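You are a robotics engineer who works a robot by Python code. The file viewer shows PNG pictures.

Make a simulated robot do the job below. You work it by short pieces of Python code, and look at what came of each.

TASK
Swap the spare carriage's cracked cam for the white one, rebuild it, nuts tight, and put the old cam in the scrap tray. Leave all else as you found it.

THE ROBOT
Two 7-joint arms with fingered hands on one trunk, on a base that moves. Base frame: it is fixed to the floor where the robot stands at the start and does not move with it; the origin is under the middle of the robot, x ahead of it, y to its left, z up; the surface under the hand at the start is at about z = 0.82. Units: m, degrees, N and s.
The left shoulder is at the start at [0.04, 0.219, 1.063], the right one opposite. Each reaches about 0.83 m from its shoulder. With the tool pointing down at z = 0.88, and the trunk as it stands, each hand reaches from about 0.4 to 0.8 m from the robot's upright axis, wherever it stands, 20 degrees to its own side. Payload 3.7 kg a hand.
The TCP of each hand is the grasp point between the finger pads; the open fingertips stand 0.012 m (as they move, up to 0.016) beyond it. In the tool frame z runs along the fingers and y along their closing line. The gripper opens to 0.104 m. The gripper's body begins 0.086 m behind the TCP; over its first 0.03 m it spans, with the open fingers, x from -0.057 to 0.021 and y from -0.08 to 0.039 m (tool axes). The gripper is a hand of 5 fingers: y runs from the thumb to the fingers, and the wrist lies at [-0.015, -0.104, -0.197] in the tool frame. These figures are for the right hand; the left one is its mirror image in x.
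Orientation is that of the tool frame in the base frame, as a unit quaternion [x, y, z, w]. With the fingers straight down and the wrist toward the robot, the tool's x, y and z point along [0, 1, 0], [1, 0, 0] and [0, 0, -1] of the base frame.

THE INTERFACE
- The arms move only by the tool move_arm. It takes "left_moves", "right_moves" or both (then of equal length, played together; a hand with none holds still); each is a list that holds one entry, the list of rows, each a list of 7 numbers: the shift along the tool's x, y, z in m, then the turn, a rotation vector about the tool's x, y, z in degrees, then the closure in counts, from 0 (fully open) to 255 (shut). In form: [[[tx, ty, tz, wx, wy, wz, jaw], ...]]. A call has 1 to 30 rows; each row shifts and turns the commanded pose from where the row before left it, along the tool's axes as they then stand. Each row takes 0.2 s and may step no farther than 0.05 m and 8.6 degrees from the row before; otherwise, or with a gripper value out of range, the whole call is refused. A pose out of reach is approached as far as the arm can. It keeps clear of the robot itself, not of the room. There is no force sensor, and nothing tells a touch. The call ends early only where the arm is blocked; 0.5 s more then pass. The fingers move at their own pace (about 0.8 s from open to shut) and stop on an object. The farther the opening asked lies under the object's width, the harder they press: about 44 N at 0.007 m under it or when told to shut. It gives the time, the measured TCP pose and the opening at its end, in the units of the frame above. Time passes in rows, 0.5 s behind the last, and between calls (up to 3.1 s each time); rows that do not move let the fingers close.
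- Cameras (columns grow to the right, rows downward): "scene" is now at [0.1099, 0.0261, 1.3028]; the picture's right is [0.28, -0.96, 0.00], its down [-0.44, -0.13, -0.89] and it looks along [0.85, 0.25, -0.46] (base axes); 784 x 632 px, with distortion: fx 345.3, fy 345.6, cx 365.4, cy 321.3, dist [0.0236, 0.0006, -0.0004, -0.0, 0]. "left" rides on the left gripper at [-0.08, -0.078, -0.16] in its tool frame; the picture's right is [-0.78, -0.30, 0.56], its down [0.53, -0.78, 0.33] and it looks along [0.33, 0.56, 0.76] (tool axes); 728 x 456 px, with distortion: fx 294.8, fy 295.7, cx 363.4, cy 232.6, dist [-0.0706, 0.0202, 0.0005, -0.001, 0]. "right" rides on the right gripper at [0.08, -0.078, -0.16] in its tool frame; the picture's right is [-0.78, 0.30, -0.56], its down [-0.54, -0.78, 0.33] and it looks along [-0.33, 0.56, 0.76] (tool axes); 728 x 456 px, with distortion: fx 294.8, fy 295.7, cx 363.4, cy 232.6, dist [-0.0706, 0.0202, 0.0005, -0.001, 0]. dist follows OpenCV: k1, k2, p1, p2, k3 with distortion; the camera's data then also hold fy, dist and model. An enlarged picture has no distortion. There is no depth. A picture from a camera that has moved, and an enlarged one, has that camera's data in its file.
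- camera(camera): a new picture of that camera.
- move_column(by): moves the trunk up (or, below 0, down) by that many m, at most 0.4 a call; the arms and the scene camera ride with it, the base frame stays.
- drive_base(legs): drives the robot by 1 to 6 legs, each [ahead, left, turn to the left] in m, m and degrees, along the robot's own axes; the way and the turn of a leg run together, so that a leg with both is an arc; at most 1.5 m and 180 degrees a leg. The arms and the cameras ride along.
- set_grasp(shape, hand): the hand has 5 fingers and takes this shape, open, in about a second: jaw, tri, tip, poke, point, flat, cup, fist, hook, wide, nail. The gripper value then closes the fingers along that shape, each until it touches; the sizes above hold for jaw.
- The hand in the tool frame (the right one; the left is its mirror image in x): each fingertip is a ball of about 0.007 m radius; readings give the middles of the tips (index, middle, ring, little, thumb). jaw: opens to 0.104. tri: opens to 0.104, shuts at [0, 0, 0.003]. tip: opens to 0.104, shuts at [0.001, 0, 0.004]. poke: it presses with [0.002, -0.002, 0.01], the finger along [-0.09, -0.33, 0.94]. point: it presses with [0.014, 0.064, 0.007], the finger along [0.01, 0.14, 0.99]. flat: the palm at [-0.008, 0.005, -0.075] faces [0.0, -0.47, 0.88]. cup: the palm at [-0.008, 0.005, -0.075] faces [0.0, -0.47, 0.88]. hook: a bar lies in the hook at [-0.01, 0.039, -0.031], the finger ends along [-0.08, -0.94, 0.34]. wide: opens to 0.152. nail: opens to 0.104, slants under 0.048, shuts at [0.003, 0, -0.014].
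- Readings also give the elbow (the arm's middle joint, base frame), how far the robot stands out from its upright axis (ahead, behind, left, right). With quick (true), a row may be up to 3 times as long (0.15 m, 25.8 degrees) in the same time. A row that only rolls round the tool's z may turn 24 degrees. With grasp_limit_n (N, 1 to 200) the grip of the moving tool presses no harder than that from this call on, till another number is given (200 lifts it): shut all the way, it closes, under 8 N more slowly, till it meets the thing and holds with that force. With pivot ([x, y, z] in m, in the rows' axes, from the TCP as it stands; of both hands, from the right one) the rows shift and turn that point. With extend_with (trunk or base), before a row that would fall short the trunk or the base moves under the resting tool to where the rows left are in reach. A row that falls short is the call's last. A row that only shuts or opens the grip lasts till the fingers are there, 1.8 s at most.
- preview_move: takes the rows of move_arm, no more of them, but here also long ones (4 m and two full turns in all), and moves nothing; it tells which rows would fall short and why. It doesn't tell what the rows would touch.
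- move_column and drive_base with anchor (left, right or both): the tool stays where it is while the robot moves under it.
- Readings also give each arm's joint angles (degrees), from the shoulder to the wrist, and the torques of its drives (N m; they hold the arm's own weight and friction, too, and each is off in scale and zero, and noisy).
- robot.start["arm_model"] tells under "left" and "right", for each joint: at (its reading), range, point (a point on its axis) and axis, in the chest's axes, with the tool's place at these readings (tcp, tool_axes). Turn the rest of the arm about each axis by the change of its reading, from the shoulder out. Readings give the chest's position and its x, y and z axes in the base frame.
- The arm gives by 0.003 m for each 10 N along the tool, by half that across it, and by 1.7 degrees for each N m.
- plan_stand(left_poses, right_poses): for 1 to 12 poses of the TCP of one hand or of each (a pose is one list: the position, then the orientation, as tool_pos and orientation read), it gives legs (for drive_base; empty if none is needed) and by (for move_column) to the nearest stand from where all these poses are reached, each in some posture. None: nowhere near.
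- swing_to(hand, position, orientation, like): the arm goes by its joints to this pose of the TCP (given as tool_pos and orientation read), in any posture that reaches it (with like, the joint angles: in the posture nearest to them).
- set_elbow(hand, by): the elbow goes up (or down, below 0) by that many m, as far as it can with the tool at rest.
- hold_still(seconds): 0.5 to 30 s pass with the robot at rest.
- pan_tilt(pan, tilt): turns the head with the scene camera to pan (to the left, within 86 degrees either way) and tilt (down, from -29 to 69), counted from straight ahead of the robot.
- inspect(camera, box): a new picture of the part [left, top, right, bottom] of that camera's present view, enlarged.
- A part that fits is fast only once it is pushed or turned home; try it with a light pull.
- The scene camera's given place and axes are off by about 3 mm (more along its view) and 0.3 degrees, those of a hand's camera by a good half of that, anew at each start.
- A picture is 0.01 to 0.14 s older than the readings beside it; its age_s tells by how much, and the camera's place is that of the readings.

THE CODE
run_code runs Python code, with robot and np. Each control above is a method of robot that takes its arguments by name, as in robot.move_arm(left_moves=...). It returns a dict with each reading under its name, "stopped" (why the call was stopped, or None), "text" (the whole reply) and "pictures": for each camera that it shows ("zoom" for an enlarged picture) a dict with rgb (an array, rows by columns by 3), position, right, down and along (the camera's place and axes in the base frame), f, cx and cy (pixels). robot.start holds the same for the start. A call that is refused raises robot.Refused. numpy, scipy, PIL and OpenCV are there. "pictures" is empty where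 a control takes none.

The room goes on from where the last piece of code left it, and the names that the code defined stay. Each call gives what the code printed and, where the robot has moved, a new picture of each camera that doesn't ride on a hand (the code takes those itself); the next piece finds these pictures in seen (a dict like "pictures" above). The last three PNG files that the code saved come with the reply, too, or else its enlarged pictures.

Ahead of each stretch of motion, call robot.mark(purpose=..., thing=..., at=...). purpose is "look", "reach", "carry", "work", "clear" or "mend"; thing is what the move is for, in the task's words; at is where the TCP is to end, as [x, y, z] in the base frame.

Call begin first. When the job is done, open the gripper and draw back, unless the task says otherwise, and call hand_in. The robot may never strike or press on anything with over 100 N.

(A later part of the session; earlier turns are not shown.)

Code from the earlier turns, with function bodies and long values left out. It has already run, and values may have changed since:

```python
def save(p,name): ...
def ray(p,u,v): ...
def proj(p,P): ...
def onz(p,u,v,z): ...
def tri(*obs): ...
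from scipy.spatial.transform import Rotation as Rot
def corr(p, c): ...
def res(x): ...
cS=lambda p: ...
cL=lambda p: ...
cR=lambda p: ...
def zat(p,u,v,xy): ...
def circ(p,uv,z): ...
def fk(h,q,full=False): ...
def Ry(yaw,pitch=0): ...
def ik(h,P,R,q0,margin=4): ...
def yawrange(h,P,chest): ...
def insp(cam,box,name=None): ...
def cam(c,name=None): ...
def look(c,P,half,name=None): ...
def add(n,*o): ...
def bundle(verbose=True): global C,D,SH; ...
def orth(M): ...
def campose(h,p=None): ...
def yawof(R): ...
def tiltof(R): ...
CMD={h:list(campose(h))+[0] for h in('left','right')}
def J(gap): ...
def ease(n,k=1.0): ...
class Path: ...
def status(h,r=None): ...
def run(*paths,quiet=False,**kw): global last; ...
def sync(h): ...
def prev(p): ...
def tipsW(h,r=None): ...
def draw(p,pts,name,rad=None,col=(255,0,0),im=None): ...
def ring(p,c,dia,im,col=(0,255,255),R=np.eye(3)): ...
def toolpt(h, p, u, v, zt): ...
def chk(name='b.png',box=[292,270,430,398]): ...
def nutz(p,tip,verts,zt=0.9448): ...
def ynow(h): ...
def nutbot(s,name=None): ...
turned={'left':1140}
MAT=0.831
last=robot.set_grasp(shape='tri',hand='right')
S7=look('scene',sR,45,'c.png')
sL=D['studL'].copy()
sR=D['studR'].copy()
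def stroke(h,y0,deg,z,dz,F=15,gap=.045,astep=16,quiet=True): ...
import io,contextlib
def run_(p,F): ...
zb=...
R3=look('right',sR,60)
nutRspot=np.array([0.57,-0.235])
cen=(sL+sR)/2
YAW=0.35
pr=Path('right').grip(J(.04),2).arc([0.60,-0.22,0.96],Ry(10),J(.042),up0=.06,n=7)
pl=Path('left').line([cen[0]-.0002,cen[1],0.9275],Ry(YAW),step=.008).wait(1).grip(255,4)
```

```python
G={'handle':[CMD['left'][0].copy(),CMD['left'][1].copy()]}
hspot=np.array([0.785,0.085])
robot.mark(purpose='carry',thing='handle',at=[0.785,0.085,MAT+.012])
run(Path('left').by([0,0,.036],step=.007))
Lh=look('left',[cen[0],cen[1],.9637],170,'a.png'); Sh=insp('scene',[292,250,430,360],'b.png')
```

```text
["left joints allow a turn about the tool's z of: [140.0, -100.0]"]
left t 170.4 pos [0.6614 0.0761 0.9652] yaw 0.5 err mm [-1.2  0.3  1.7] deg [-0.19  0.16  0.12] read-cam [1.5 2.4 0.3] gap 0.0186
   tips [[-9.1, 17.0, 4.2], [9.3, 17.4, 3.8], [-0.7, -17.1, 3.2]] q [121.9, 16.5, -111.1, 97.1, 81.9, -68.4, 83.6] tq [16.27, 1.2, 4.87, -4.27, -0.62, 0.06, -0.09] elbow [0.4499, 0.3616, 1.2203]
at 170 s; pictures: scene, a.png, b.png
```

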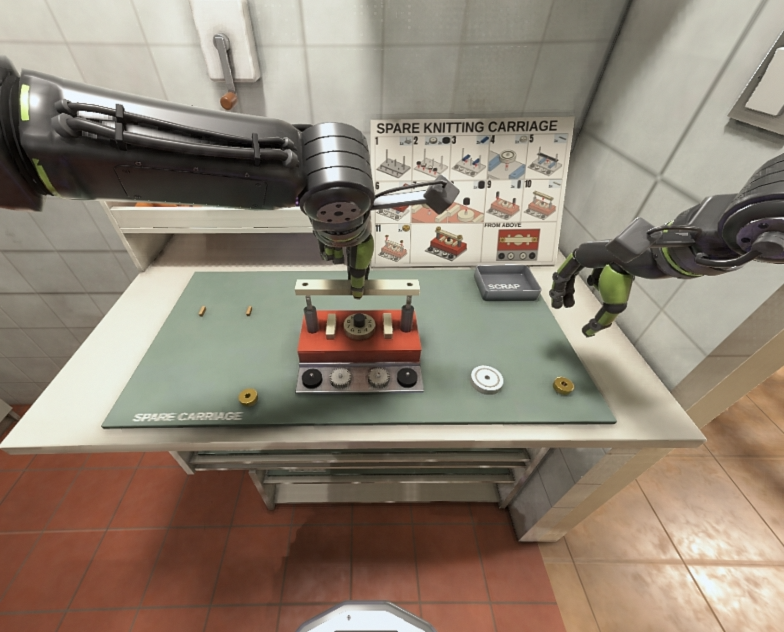

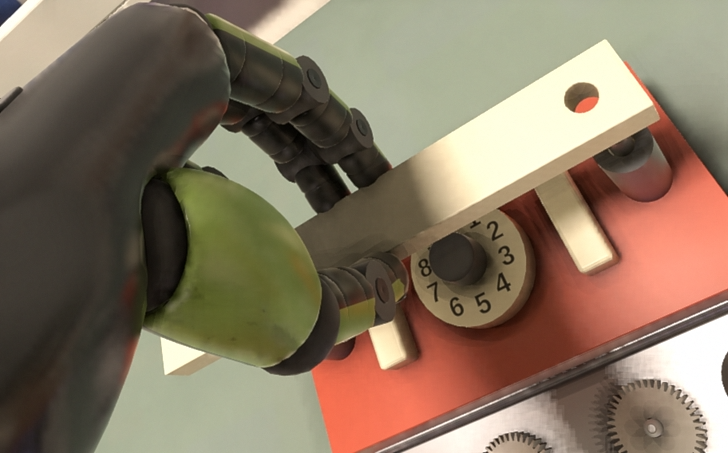

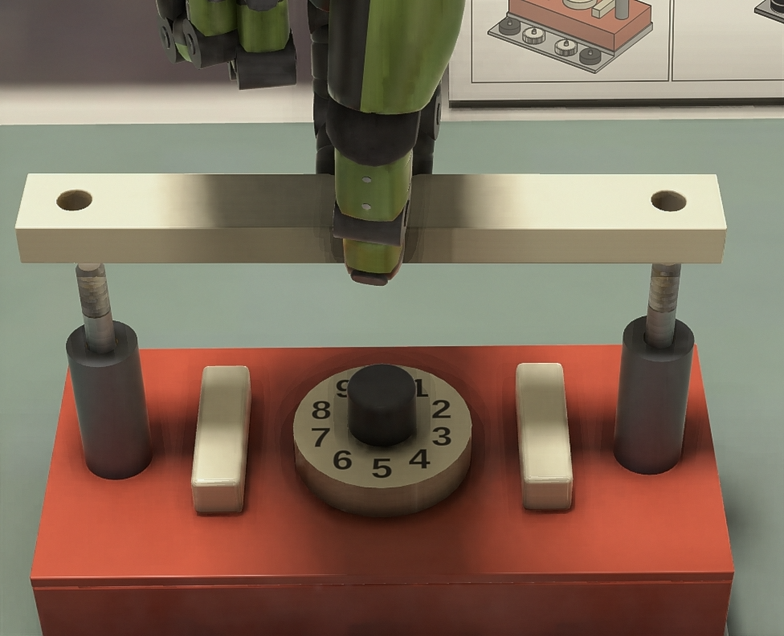

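```python
def ok(p):
    rw=p.rows()
    if len(rw)>30:
        q=Path(p.h); q.p=p.p[::2]+[p.p[-1]]; rw=q.rows()
    t=robot.preview_move(**{p.h+'_moves':[rw]})['text']
    if not t.startswith('every row is in reach'): print(t); raise RuntimeError('reach')
    return p
p=Path('left').arc([*hspot,MAT+.04],up0=.03,up1=.13,k=.3).line([*hspot,MAT+.0125],step=.008)
run(ok(p))
L9=look('left',[*hspot,MAT+.01],170,'a.png')
```

```text
["left joints allow a turn about the tool's z of: [80.0, -60.0]"]
left t 172.9 pos [0.7841 0.0842 0.8437] yaw 0.4 err mm [-0.9 -0.8  0.2] deg [-0.08  0.21  0.09] read-cam [ 0.8  0.9 -1.2] gap 0.0191
   tips [[-9.1, 17.0, 4.2], [9.3, 17.4, 3.8], [-0.7, -17.1, 3.2]] q [102.2, 8.0, -116.5, 66.8, 75.6, -54.3, 69.9] tq [20.14, -0.03, 4.34, -3.46, -0.6, 0.41, -0.02] elbow [0.4943, 0.315, 1.1221]
at 173 s; pictures: scene, a.png
```

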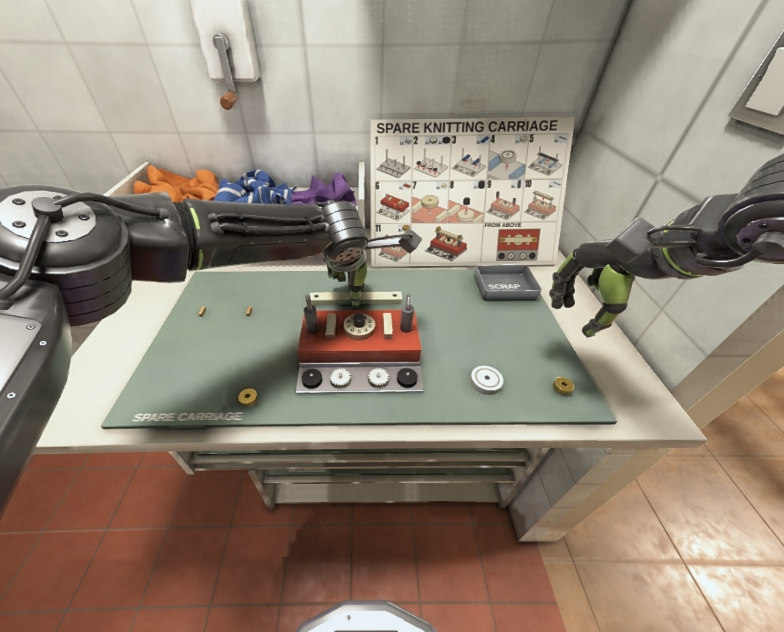

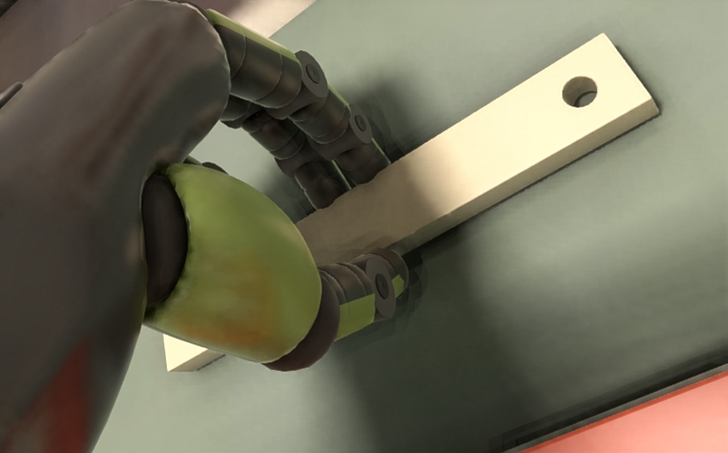

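```python
run(Path('left').by([0,0,-.001],n=1).grip(J(.04)),quiet=True)
PUT={'handle':[CMD['left'][0].copy(),CMD['left'][1].copy()]}
robot.mark(purpose='reach',thing='left spacer',at=[float(sL[0]),float(sL[1]),0.905])
p=Path('left').by([0,0,.03],step=.02,k=0).arc([sL[0],sL[1],0.955],Ry(0),J(.042),up0=.13,up1=.06,k=.2).line([sL[0],sL[1],0.905],step=.015)
run(ok(p))
L9=look('left',[sL[0],sL[1],.917],80); draw(cL(L9),[sL],'a.png'); S9=look('scene',[sL[0],sL[1],.91],45,'b.png')
```

```text
["left joints allow a turn about the tool's z of: [80.0, -60.0]"]
["left joints allow a turn about the tool's z of: [160.0, -140.0]"]
left t 177.8 pos [0.6603 0.154  0.9073] yaw -0.1 err mm [-2.   0.2  2.3] deg [ 0.13  0.18 -0.07] read-cam [ 1.7  1.1 -1.2] gap 0.0413
   tips [[-9.1, 28.1, 4.1], [8.0, 28.0, 4.4], [-0.3, -28.9, 2.9]] q [117.8, 28.9, -116.7, 107.1, 71.6, -63.5, 84.3] tq [15.48, -1.14, 4.86, -2.92, -0.63, 0.12, -0.03] elbow [0.4391, 0.4259, 1.1875]
at 178 s; pictures: scene, a.png, b.png
```

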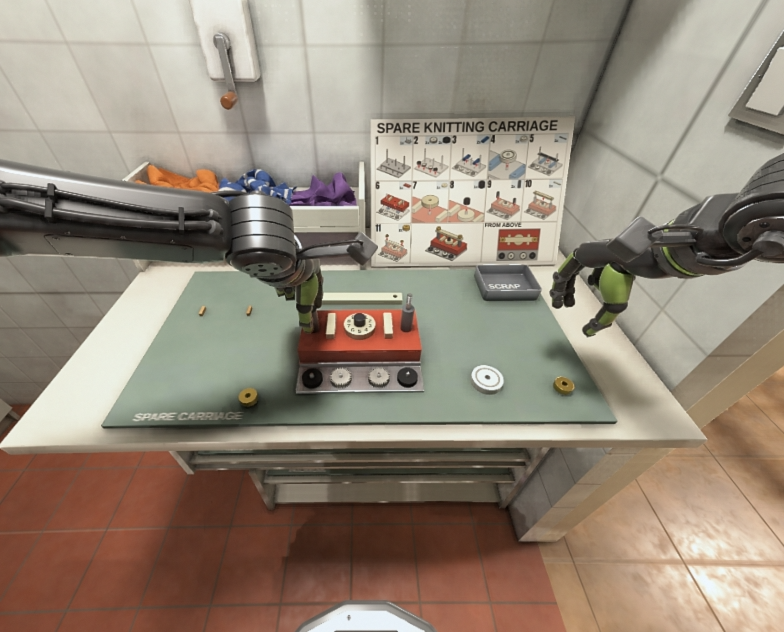

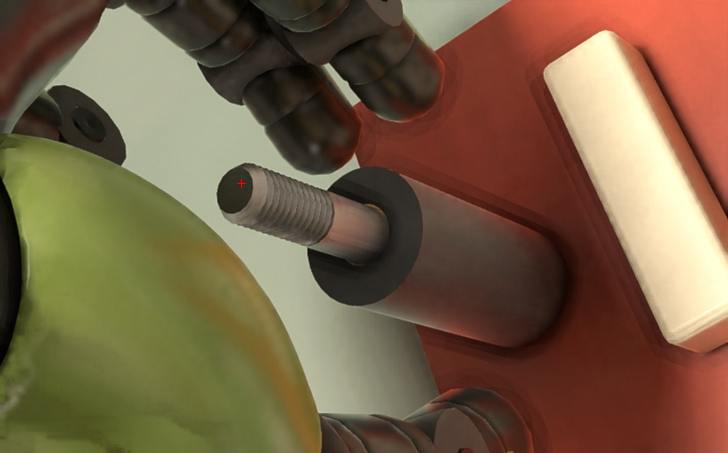

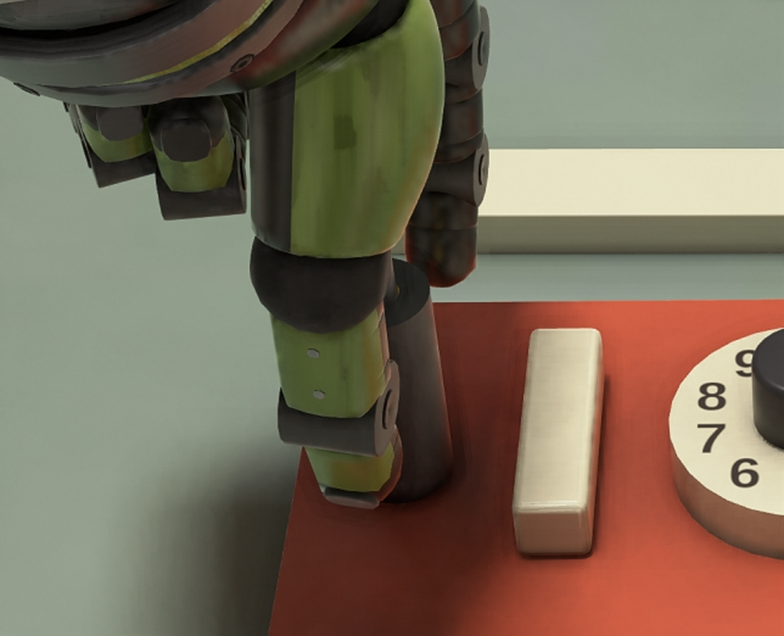

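```python
print(toolpt('left',L9,233,190,-.0395)*1000)
run(Path('left').grip(255),grasp_limit_n=10)
G['spL']=[CMD['left'][0].copy(),CMD['left'][1].copy()]
BOX={'left':[300,250,440,338],'right':[288,250,428,338]}
Lsp0=insp('left',[290,235,470,348],'a.png')
robot.mark(purpose='carry',thing='left spacer',at=[0.73,0.235,MAT+.0345])
run(Path('left').by([0,0,.083],step=.012))
Lsp1=insp('left',[290,235,470,348],'b.png'); Ssp1=look('scene',[sL[0],sL[1],.96],45,'c.png')
```

```text
[ -0.1369   0.1992 -39.5   ]
["left joints allow a turn about the tool's z of: [160.0, -140.0]"]
left t 179.7 pos [0.6604 0.1539 0.9075] yaw -0.1 err mm [-1.9  0.1  2.5] deg [ 0.13  0.16 -0.07] read-cam [ 1.6  1.1 -1.2] gap 0.0101
   tips [[-9.1, 13.6, 3.6], [9.0, 12.6, 3.5], [0.1, -15.7, 3.5]] q [117.8, 28.9, -116.7, 107.1, 71.6, -63.5, 84.3] tq [15.62, -0.71, 5.07, -3.11, -0.43, 0.12, -0.11] elbow [0.4391, 0.4259, 1.1875]
["left joints allow a turn about the tool's z of: [150.0, -120.0]"]
left t 181.9 pos [0.661  0.1525 0.9884] yaw -0.1 err mm [-1.2 -1.3  0.4] deg [ 0.13  0.27 -0.13] read-cam [-0.   1.5  0.2] gap 0.0124
   tips [[-9.5, 11.8, 3.6], [9.0, 12.6, 3.5], [0.1, -15.7, 3.5]] q [125.6, 29.1, -112.1, 102.7, 83.6, -68.2, 75.0] tq [15.31, -1.34, 4.91, -4.13, -0.58, 0.18, -0.08] elbow [0.4184, 0.4303, 1.2236]
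at 182 s; pictures: scene, a.png, b.png, c.png
```

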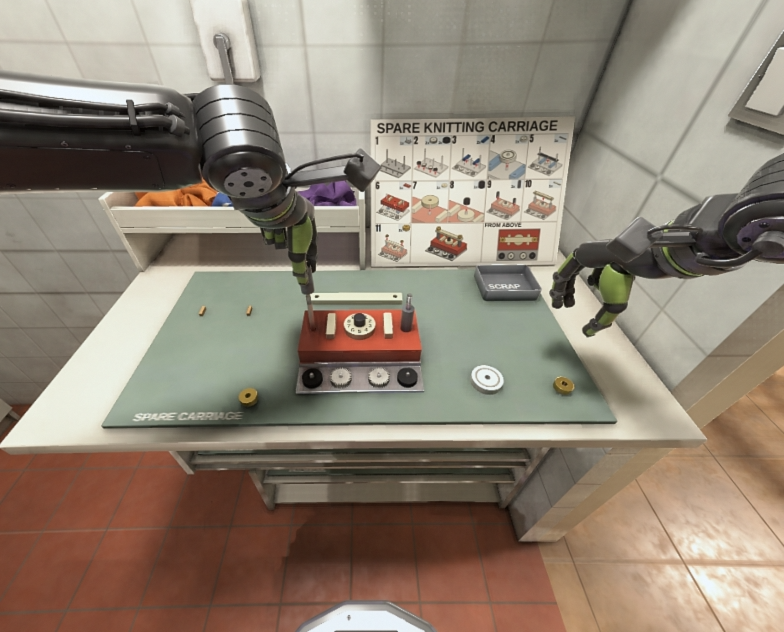

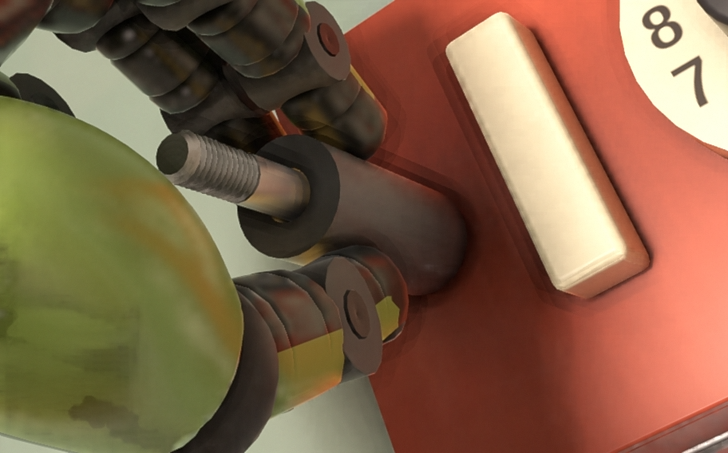

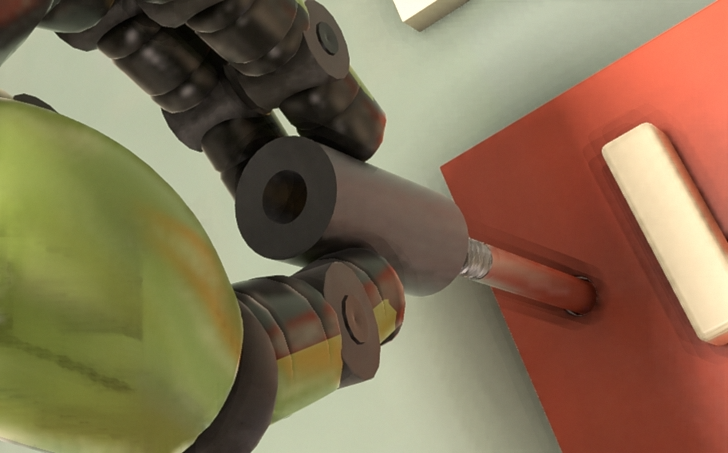

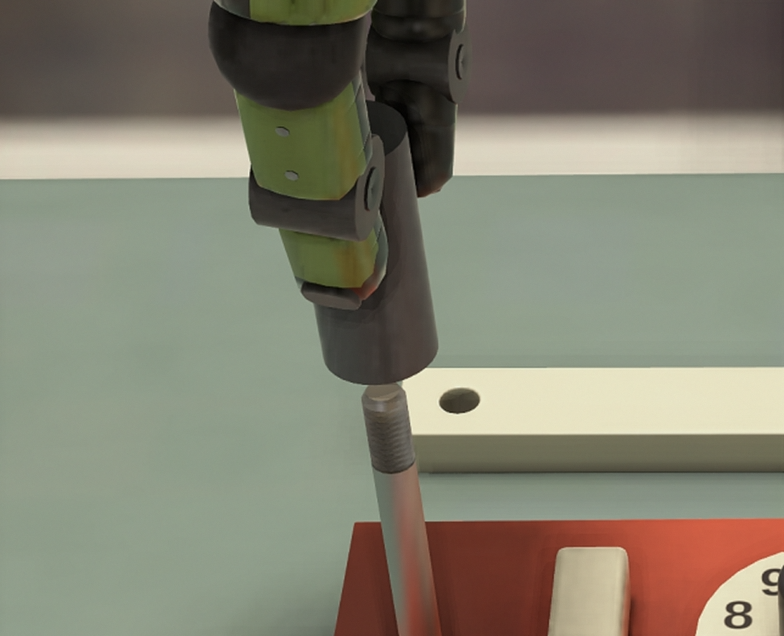

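```python
spLspot=np.array([0.735,0.228])
p=Path('left').arc([*spLspot,MAT+.06],Ry(-10),up0=.015,up1=.11,k=.3).line([*spLspot,MAT+.034],step=.008)
run(ok(p))
Lsp2=insp('left',[290,235,470,348],'a.png')
PUT['spL']=[CMD['left'][0].copy(),CMD['left'][1].copy()]
run(Path('left').grip(J(.04)),quiet=True)
Lsp3=insp('left',[290,235,470,348],'b.png')
```

```text
["left joints allow a turn about the tool's z of: [100.0, -130.0]"]
left t 184.6 pos [0.7343 0.2294 0.8632] yaw -10.2 err mm [-0.7  1.4 -1.8] deg [ 0.12  0.02 -0.25] read-cam [0.9 1.4 2. ] gap 0.011
   tips [[-7.8, 12.4, 3.7], [9.0, 12.6, 3.5], [0.1, -15.7, 3.5]] q [108.7, 37.2, -117.4, 92.2, 73.9, -48.1, 54.9] tq [16.78, -1.44, 5.47, -2.56, -0.46, 0.55, -0.01] elbow [0.433, 0.4678, 1.1394]
["left joints allow a turn about the tool's z of: [100.0, -130.0]"]
at 186 s; pictures: scene, a.png, b.png
```

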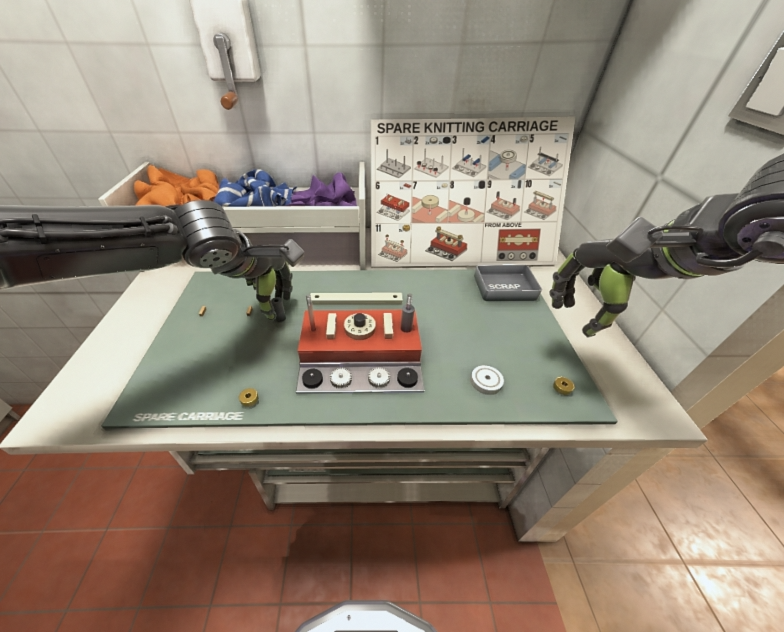

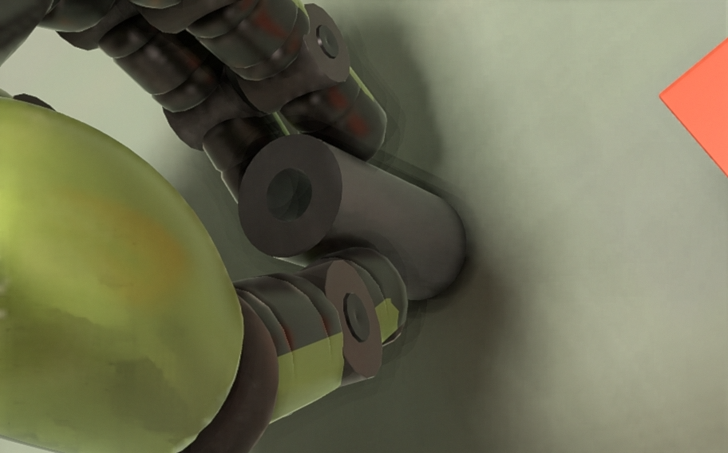

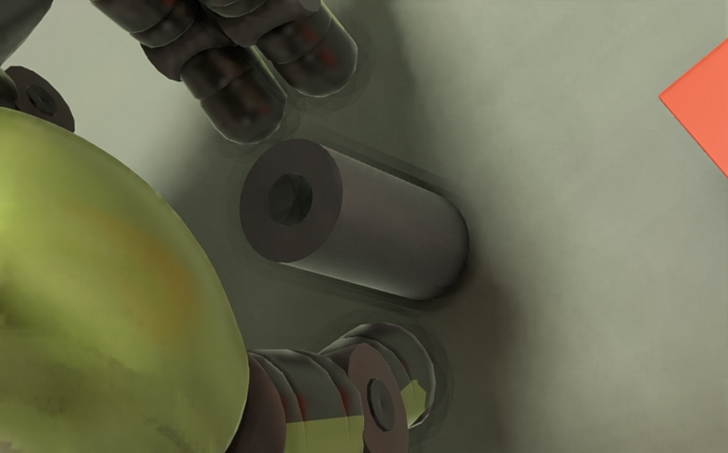

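```python
robot.mark(purpose='reach',thing='right spacer',at=[float(sR[0]),float(sR[1]),0.905])
pl=Path('left').by([0,0,.035],step=.02,k=0).arc([0.63,0.31,0.97],Ry(-5),J(.042),up0=.05,n=8)
pr=Path('right').wait(2).arc([sR[0],sR[1],0.958],Ry(0),J(.042),up1=.06,k=.2).line([sR[0],sR[1],0.905],step=.015)
run(pl,ok(pr))
Rsp=insp('right',[258,235,438,348]); draw(cR(Rsp),[sR],'a.png');
```

```text
["left joints allow a turn about the tool's z of: [190.0, -150.0]", "right joints allow a turn about the tool's z of: [140.0, -50.0]"]
left t 190.0 pos [0.628  0.31   0.9707] yaw -4.9 err mm [-2.   0.   0.7] deg [-0.31  0.02  0.06] read-cam [ 1.4 -0.2  0.2] gap 0.0411
   tips [[-8.0, 28.3, 3.3], [8.0, 28.2, 4.0], [0.6, -28.5, 3.1]] q [128.7, 58.9, -116.6, 115.0, 81.6, -64.3, 53.4] tq [11.68, -5.02, 5.37, -2.8, -0.48, 0.46, -0.03] elbow [0.3273, 0.5528, 1.1679]
right t 190.0 pos [ 0.664  -0.0008  0.9044] yaw -0.1 err mm [ 0.6  1.3 -0.6] deg [-0.03  0.34 -0.09] read-cam [-1.   0.2 -0.3] gap 0.0402
   tips [[8.6, 28.0, 4.2], [-8.5, 26.1, 4.0], [0.5, -28.2, 2.9]] q [114.1, 27.4, -112.2, 105.4, -109.7, 66.8, -95.7] tq [10.66, 1.73, 9.58, -0.72, -0.69, 0.01, 0.03] elbow [0.4483, -0.2822, 1.1773]
at 190 s; pictures: scene, a.png
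```

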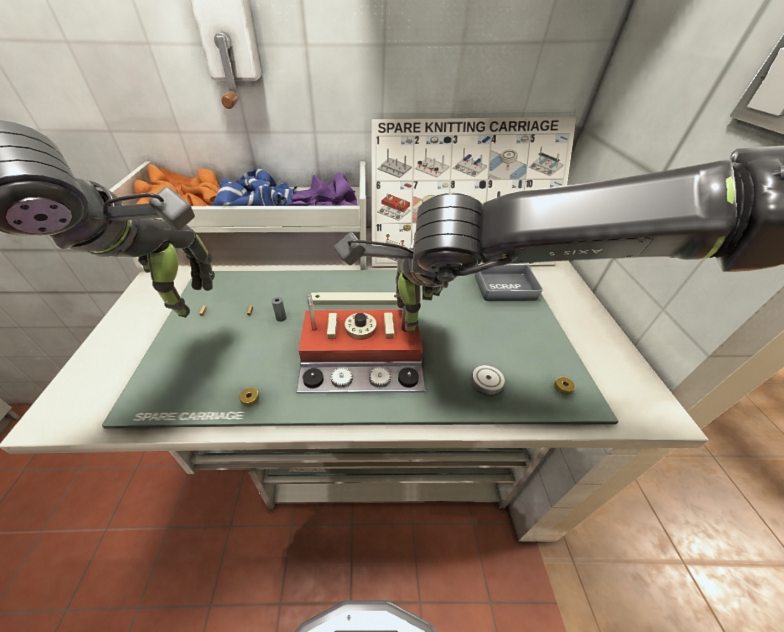

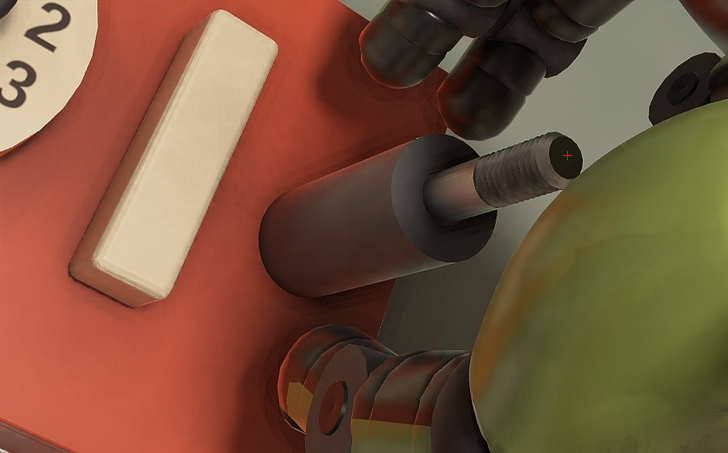

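```python
tp=toolpt('right',Rsp,566,157,-.0395); print(tp*1000)
run(Path('right').grip(255),grasp_limit_n=10,quiet=True)
G['spR']=[CMD['right'][0].copy(),CMD['right'][1].copy()]
Rsp0=insp('right',[258,235,438,348],'a.png')
spRspot=np.array([0.725,-0.09])
robot.mark(purpose='carry',thing='right spacer',at=[0.725,-0.09,MAT+.034])
p=Path('right').by([0,0,.083],step=.012,k=.3).arc([*spRspot,MAT+.06],Ry(5),up0=.025,up1=.11,k=.3).line([*spRspot,MAT+.034],step=.008)
run(ok(p))
Rsp2=insp('right',[258,235,438,348],'b.png')
```

```text
[ -1.702   -0.8435 -39.5   ]
["right joints allow a turn about the tool's z of: [140.0, -50.0]"]
["right joints allow a turn about the tool's z of: [130.0, -30.0]"]
right t 195.8 pos [ 0.7244 -0.0903  0.8651] yaw 4.8 err mm [-0.6 -0.3  0.1] deg [-0.12  0.14 -0.16] read-cam [ 0.  -0.   0.9] gap 0.0124
   tips [[9.2, 9.8, 3.7], [-8.8, 11.8, 3.3], [-0.4, -15.0, 2.9]] q [107.0, 37.8, -114.1, 95.2, -110.9, 54.2, -117.2] tq [10.37, 1.99, 10.15, -0.66, -0.64, -0.41, 0.03] elbow [0.4344, -0.3285, 1.136]
at 196 s; pictures: scene, a.png, b.png
```

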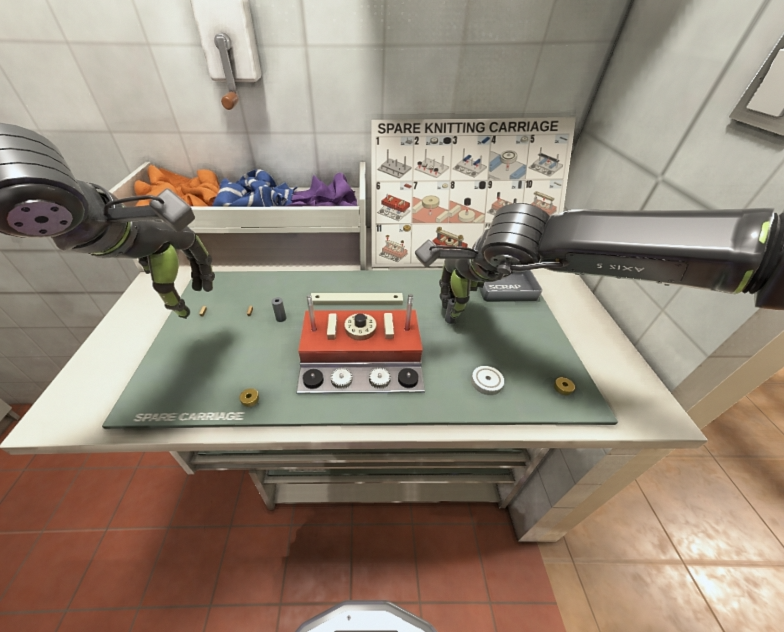

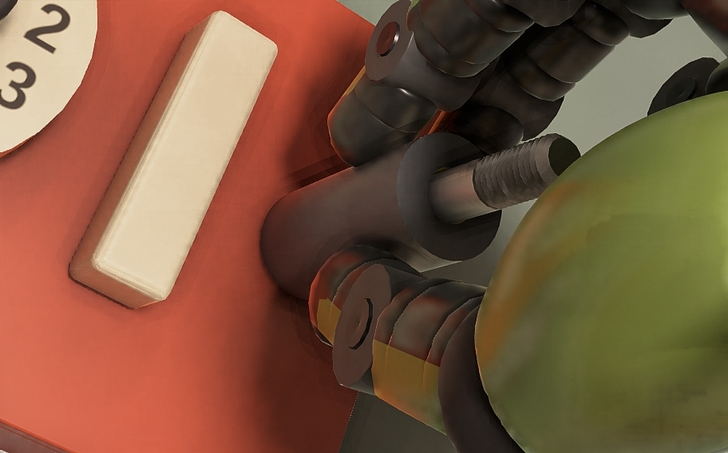

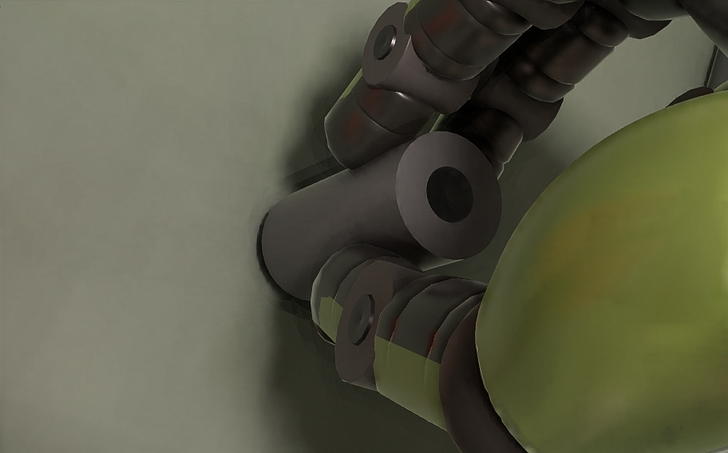

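```python
run(Path('right').by([0,0,-.0007],n=1).grip(J(.04)),quiet=True)
PUT['spR']=[CMD['right'][0].copy(),CMD['right'][1].copy()]
Rsp3=insp('right',[258,235,438,348],'b.png')
robot.mark(purpose='reach',thing='black cap',at=[float(cen[0]),float(cen[1]),0.896])
pr=Path('right').by([0,0,.035],step=.02,k=0).arc([0.62,-0.22,0.97],Ry(10),J(.07),up0=.05,n=8)
pl=Path('left').wait(4).arc([cen[0],cen[1],0.945],Ry(0),J(.04),up1=.08,k=.2).line([cen[0],cen[1],0.896],step=.015)
run(ok(pl),pr)
Lc=insp('left',[290,235,470,348],'a.png')
```

```text
["right joints allow a turn about the tool's z of: [130.0, -30.0]"]
["left joints allow a turn about the tool's z of: [150.0, -110.0]", "right joints allow a turn about the tool's z of: [330.0, -20.0]"]
left t 202.1 pos [0.6625 0.077  0.8965] yaw -0.0 err mm [-0.3  1.2  0.5] deg [ 0.14 -0.01 -0.05] read-cam [-0.  -0.3  1.5] gap 0.0402
   tips [[-8.0, 28.3, 3.3], [8.1, 26.6, 4.4], [0.3, -27.3, 3.5]] q [116.1, 15.3, -115.6, 99.8, 73.1, -64.4, 90.8] tq [16.64, 0.94, 4.77, -3.26, -0.59, 0.01, -0.08] elbow [0.4665, 0.356, 1.1903]
right t 202.1 pos [ 0.6215 -0.2181  0.9688] yaw 9.5 err mm [ 1.5  1.9 -1.2] deg [ 0.08  0.14 -0.49] read-cam [ 0.  -1.   0.7] gap 0.0684
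   tips [[8.5, 41.8, 3.9], [-7.4, 42.0, 4.3], [0.0, -43.0, 3.2]] q [124.9, 68.3, -111.0, 113.6, -95.8, 65.4, -142.1] tq [6.61, -2.63, 10.06, -0.58, -0.34, -0.49, -0.02] elbow [0.2939, -0.4381, 1.1332]
at 202 s; pictures: scene, b.png, a.png
```

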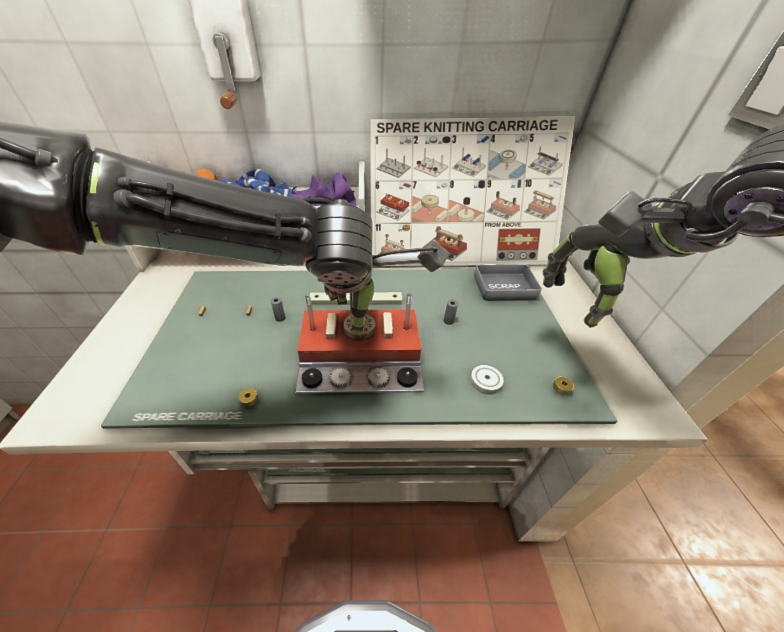

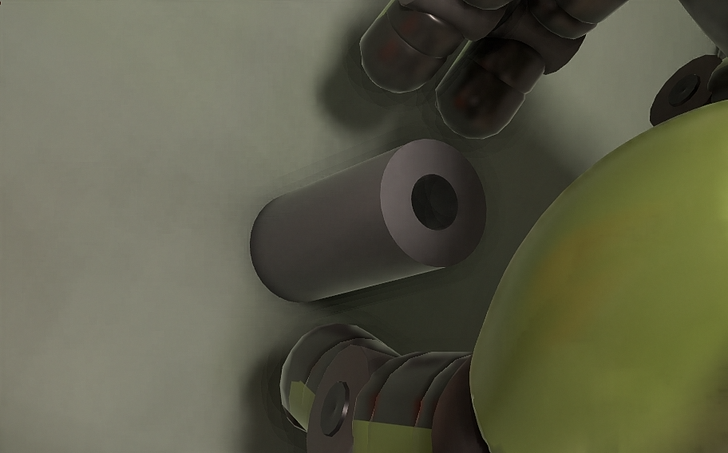

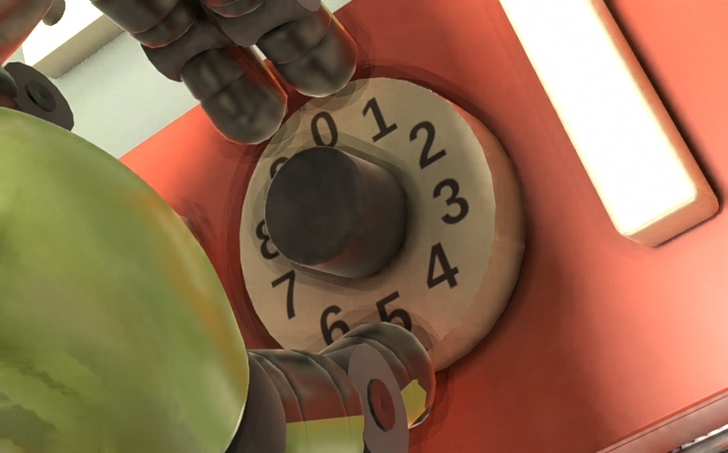

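```python
print(toolpt('left',Lc,315,207,-.002)*1000)
run(Path('left').grip(255),grasp_limit_n=15)
G['cap']=[CMD['left'][0].copy(),CMD['left'][1].copy()]
Lc0=insp('left',[290,235,470,348],'a.png')
robot.mark(purpose='work',thing='black cap',at=[float(cen[0]),float(cen[1]),0.905])
run(Path('left').by([0,0,.008],step=.002,k=0))
Lc1=insp('left',[290,235,470,348],'b.png'); Sc=look('scene',[cen[0],cen[1],.89],45,'c.png')
```

```text
[ 0.0841 -0.1646 -2.    ]
["left joints allow a turn about the tool's z of: [150.0, -110.0]"]
left t 204.0 pos [0.6624 0.0761 0.8963] yaw -0.1 err mm [-0.4  0.3  0.3] deg [ 0.24 -0.03 -0.12] read-cam [ 1.4  1.5 -0.2] gap 0.0108
   tips [[-9.2, 11.4, 4.5], [7.2, 12.7, 5.4], [0.4, -15.0, 3.0]] q [116.1, 15.3, -115.6, 99.8, 73.1, -64.5, 90.8] tq [16.39, 0.09, 5.14, -2.74, -0.29, 0.17, -0.04] elbow [0.4665, 0.356, 1.1903]
["left joints allow a turn about the tool's z of: [150.0, -110.0]"]
left t 205.3 pos [0.6624 0.0767 0.9049] yaw -0.2 err mm [-0.4  0.8  0.9] deg [ 0.21 -0.07 -0.16] read-cam [ 1.1 -0.7 -0.3] gap 0.0117
   tips [[-10.6, 10.8, 3.8], [8.3, 11.0, 3.0], [0.4, -15.0, 3.0]] q [116.7, 15.5, -115.0, 99.5, 74.1, -64.9, 89.7] tq [16.58, 1.12, 4.57, -3.21, -0.64, -0.05, -0.01] elbow [0.4618, 0.3563, 1.196]
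at 205 s; pictures: scene, a.png, b.png, c.png
```

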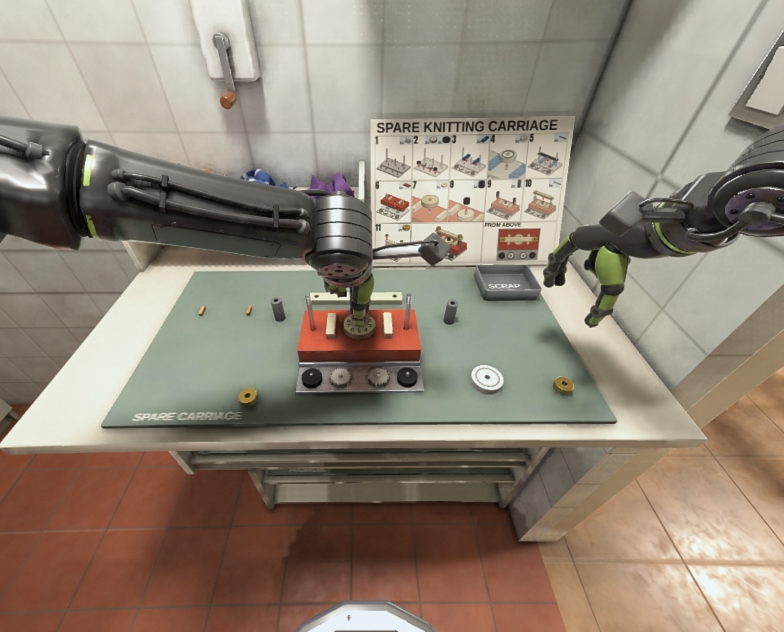

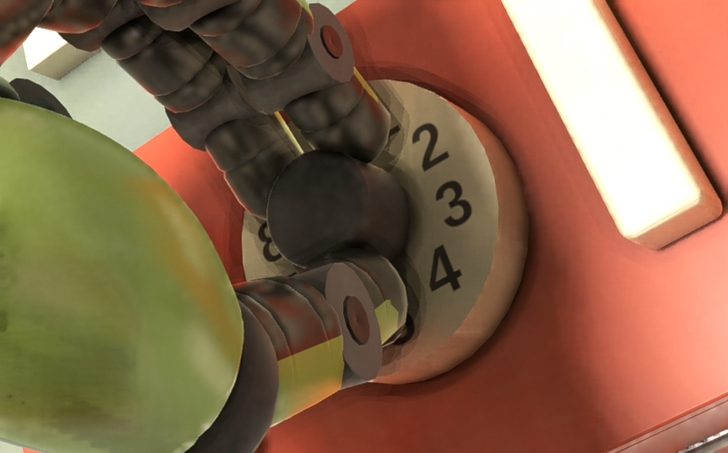

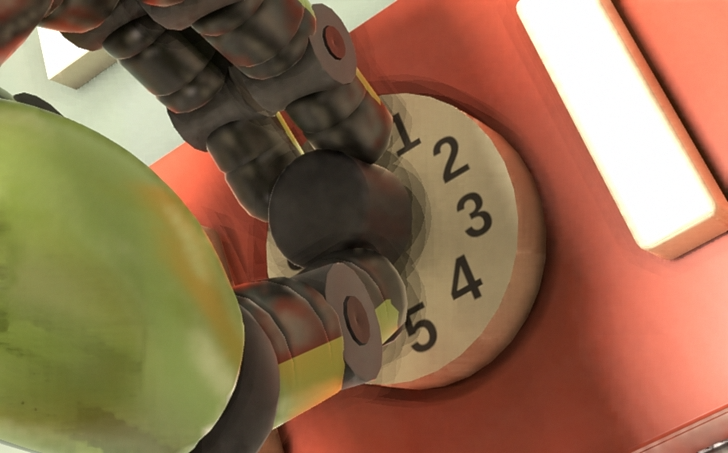

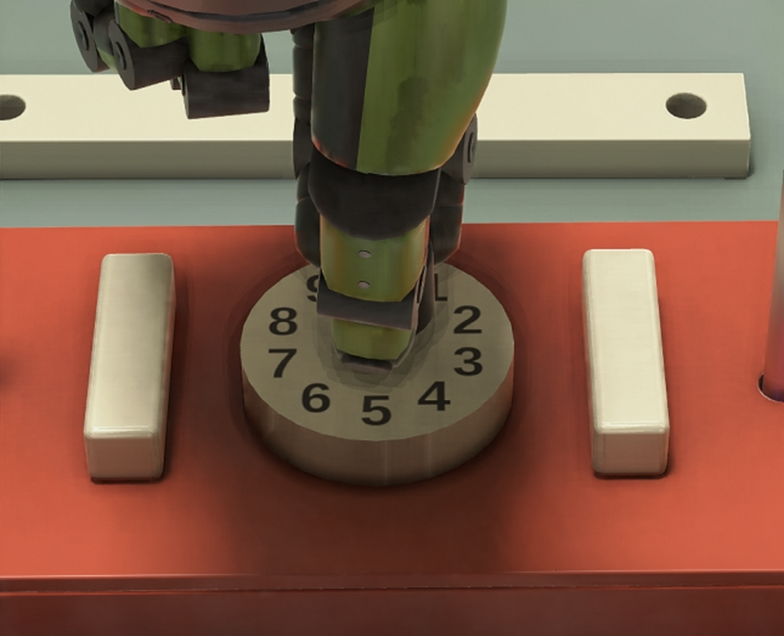

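```python
capspot=np.array([0.553,0.39])
robot.mark(purpose='carry',thing='black cap',at=[0.553,0.39,MAT+.013])
pl=Path('left').by([0,0,.045],step=.02,k=.2).arc([*capspot,MAT+.035],Ry(0),up0=.09,up1=.15,k=.3).line([*capspot,MAT+.0128],step=.008)
pr=Path('right').wait(8).arc([cen[0],cen[1]-.0008,0.945],Ry(0),J(.068),up1=.08,k=.2).line([cen[0],cen[1]-.0008,0.905],step=.015)
run(ok(pl),pr)
Lc2=insp('left',[290,235,470,348],'a.png'); Rd=insp('right',[258,235,438,348],'b.png')
```

```text
["left joints allow a turn about the tool's z of: [210.0, -120.0]", "right joints allow a turn about the tool's z of: [110.0, -50.0]"]
left t 210.5 pos [0.5529 0.3931 0.8424] yaw -0.1 err mm [-0.1  3.1 -1.4] deg [ 0.07 -0.05 -0.12] read-cam [-0.   1.2  1.5] gap 0.0115
   tips [[-8.2, 11.9, 4.4], [9.1, 10.6, 4.2], [1.5, -15.3, 2.9]] q [120.5, 83.8, -126.7, 130.8, 57.8, -59.4, 56.3] tq [7.77, -5.42, 5.07, -0.62, -0.44, 0.45, -0.08] elbow [0.2319, 0.6004, 1.079]
right t 210.5 pos [0.664  0.0762 0.905 ] yaw 0.0 err mm [ 1.2  1.2 -0. ] deg [-0.15  0.01  0.04] read-cam [ 0.3 -0.8 -1. ] gap 0.0684
   tips [[8.5, 41.8, 3.9], [-7.4, 42.0, 4.3], [0.0, -43.0, 3.2]] q [113.9, 14.1, -111.7, 97.5, -107.2, 67.6, -90.7] tq [11.21, 3.69, 9.14, -0.09, -0.6, 0.09, -0.02] elbow [0.4719, -0.2061, 1.1825]
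at 210 s; pictures: scene, a.png, b.png
```

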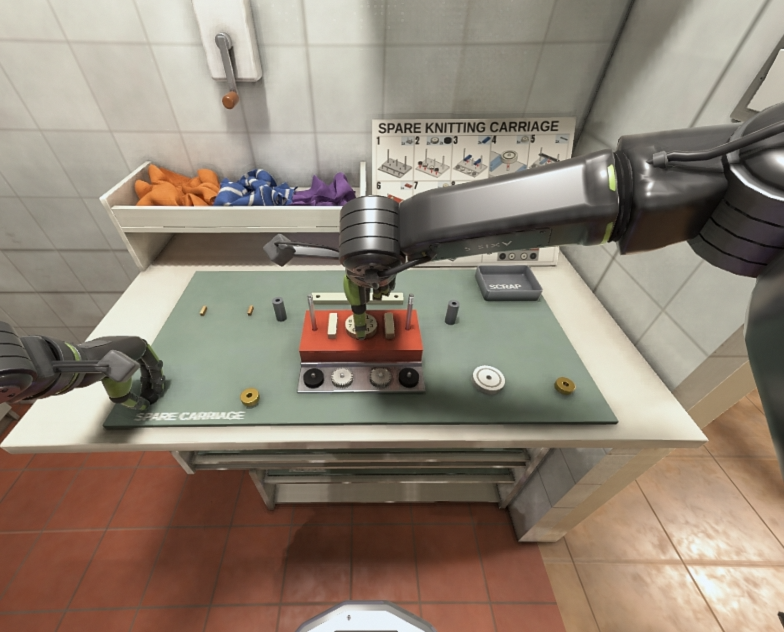

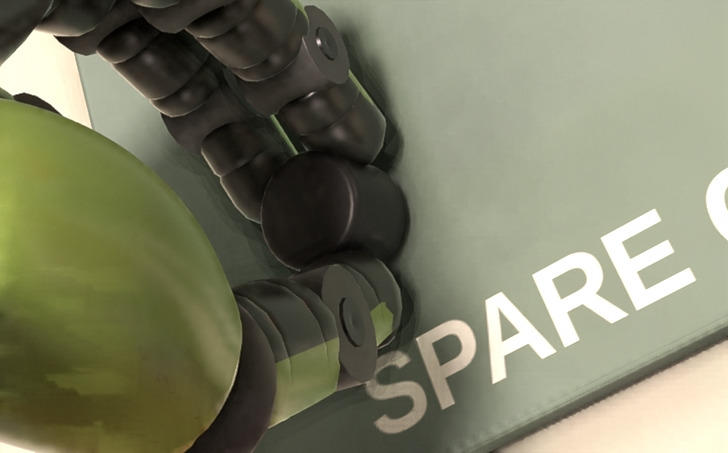

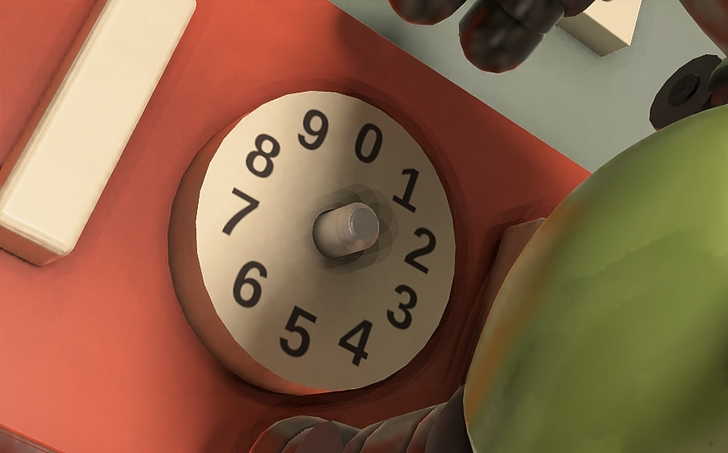

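```python
def toolcirc(h,p,uv,zt):
    P=np.array([toolpt(h,p,u,v,zt)[:2] for u,v in uv]); A=np.c_[2*P,np.ones(len(P))]; s=np.linalg.lstsq(A,(P**2).sum(1),rcond=None)[0]
    return np.round(s[:2]*1000,2),round(2000*np.sqrt(s[2]+s[0]**2+s[1]**2),2)
dl=[(196,232),(210,160),(250,112),(315,91),(385,112),(435,165),(455,235),(445,310),(395,372),(330,391),(265,372),(215,308)]
for zt in (.020,.022,.024): print(zt,toolcirc('right',Rd,dl,zt))
for zt in (.010,.012,.014): print(zt,toolpt('right',Rd,364,223,zt)*1000)
```

```text
0.02 (array([ 0.42, -2.38]), np.float64(52.04))
0.022 (array([-0.46, -1.54]), np.float64(52.62))
0.024 (array([-1.35, -0.7 ]), np.float64(53.21))
0.01 [ 0.4735 -2.2283 10.    ]
0.012 [-0.4613 -1.3365 12.    ]
0.014 [-1.396  -0.4446 14.    ]
at 210 s; pictures: none, as the robot has not moved
```

```python
CMD['right'][0]=CMD['right'][0]+[.0010,.0012,0]
PUT['cap']=[CMD['left'][0].copy(),CMD['left'][1].copy()]
robot.mark(purpose='reach',thing='dial',at=[float(cen[0]),float(cen[1]),0.883])
run(Path('left').grip(J(.04)),quiet=True)
Lc3=insp('left',[290,235,470,348],'a.png')
pl=Path('left').arc([0.60,0.32,0.98],Ry(0),J(.06),up0=.07,n=9)
pr=Path('right').line([cen[0],cen[1],0.883],step=.008).wait(1).grip(255,4)
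run(pl,pr,grasp_limit_n=10)
G['dial']=[CMD['right'][0].copy(),CMD['right'][1].copy()]
Rd0=insp('right',[258,235,438,348],'b.png')
```

```text
["left joints allow a turn about the tool's z of: [220.0, -120.0]"]
["left joints allow a turn about the tool's z of: [200.0, -140.0]", "right joints allow a turn about the tool's z of: [110.0, -50.0]"]
left t 214.9 pos [0.5981 0.3203 0.9794] yaw -0.0 err mm [-1.9  0.3 -0.6] deg [ 0.04 -0.   -0.01] read-cam [1.5 0.8 0.3] gap 0.0586
   tips [[-9.6, 37.0, 4.0], [8.9, 36.7, 3.9], [0.3, -37.4, 3.3]] q [127.1, 63.6, -109.5, 121.1, 79.6, -73.5, 58.9] tq [10.79, -4.44, 5.02, -2.77, -0.62, 0.53, -0.1] elbow [0.3105, 0.5669, 1.1511]
right t 214.9 pos [0.6625 0.0749 0.8841] yaw -0.0 err mm [-0.3 -0.9  1.1] deg [-0.13 -0.13 -0.03] read-cam [-0.4  0.8 -0.3] gap 0.0462
   tips [[8.9, 30.7, 3.3], [-9.5, 31.3, 4.2], [0.4, -30.8, 3.6]] q [112.2, 13.8, -113.0, 98.5, -109.9, 66.9, -88.4] tq [10.43, 2.89, 9.1, -0.71, -0.32, 0.02, 0.02] elbow [0.4748, -0.2063, 1.172]
at 215 s; pictures: scene, a.png, b.png
```

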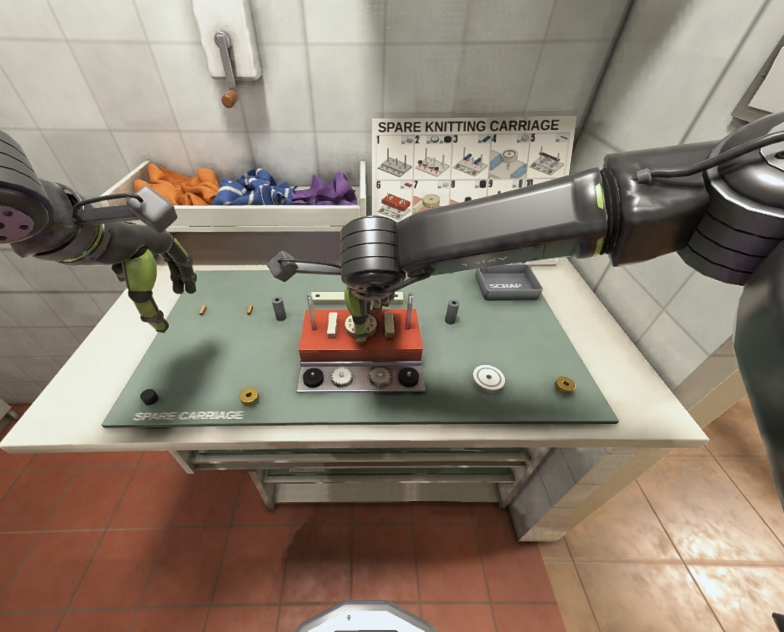

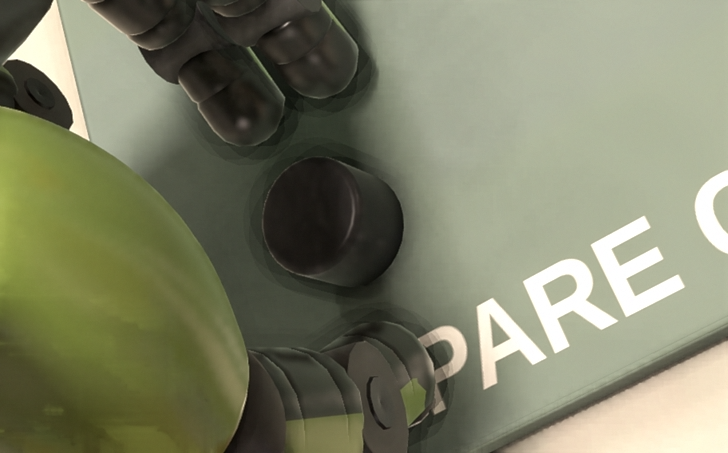

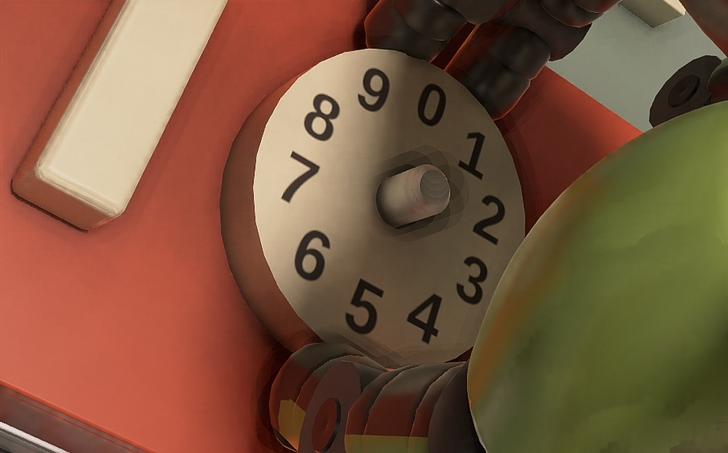

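```python
Pt=np.array([0.6603,-0.0042,0.96]);Rt=Ry(-125.2)
for uv,xt in (((445,292),-.027),((428,250),-.020),((345,265),-.042)):
    o,d=ray(cS(S7),*uv); o=Rt.T@(o-Pt); d=Rt.T@d; print((o+d*(xt-o[0])/d[0])*1000)
dspot=np.array([0.675,-0.21])
robot.mark(purpose='carry',thing='dial',at=[0.675,-0.21,MAT+.012])
p=Path('right').by([0,0,.028],step=.008,k=.2).by([0,0,.035],step=.02,k=0).arc([*dspot,MAT+.035],Ry(0),up0=.085,up1=.15,k=.3).line([*dspot,MAT+.0115],step=.008)
run(ok(p))
Rd2=insp('right',[258,235,438,348],'b.png')
```

```text
[-27.      20.9032 -19.7396]
[-20.      13.8791 -20.5853]
[-42.      10.2864 -30.0097]
["right joints allow a turn about the tool's z of: [320.0, -30.0]"]
right t 220.5 pos [ 0.6737 -0.2104  0.8428] yaw 0.0 err mm [-1.3 -0.4  0.3] deg [ 0.02 -0.03  0.04] read-cam [-0.6  1.1  0.3] gap 0.0441
   tips [[9.5, 29.3, 3.6], [-9.0, 28.4, 3.7], [-0.2, -30.0, 2.5]] q [109.0, 58.9, -118.7, 107.2, -116.9, 52.2, -120.0] tq [8.58, -0.62, 10.66, 0.5, -0.65, -0.39, -0.01] elbow [0.3519, -0.4122, 1.1124]
at 220 s; pictures: scene, b.png
```

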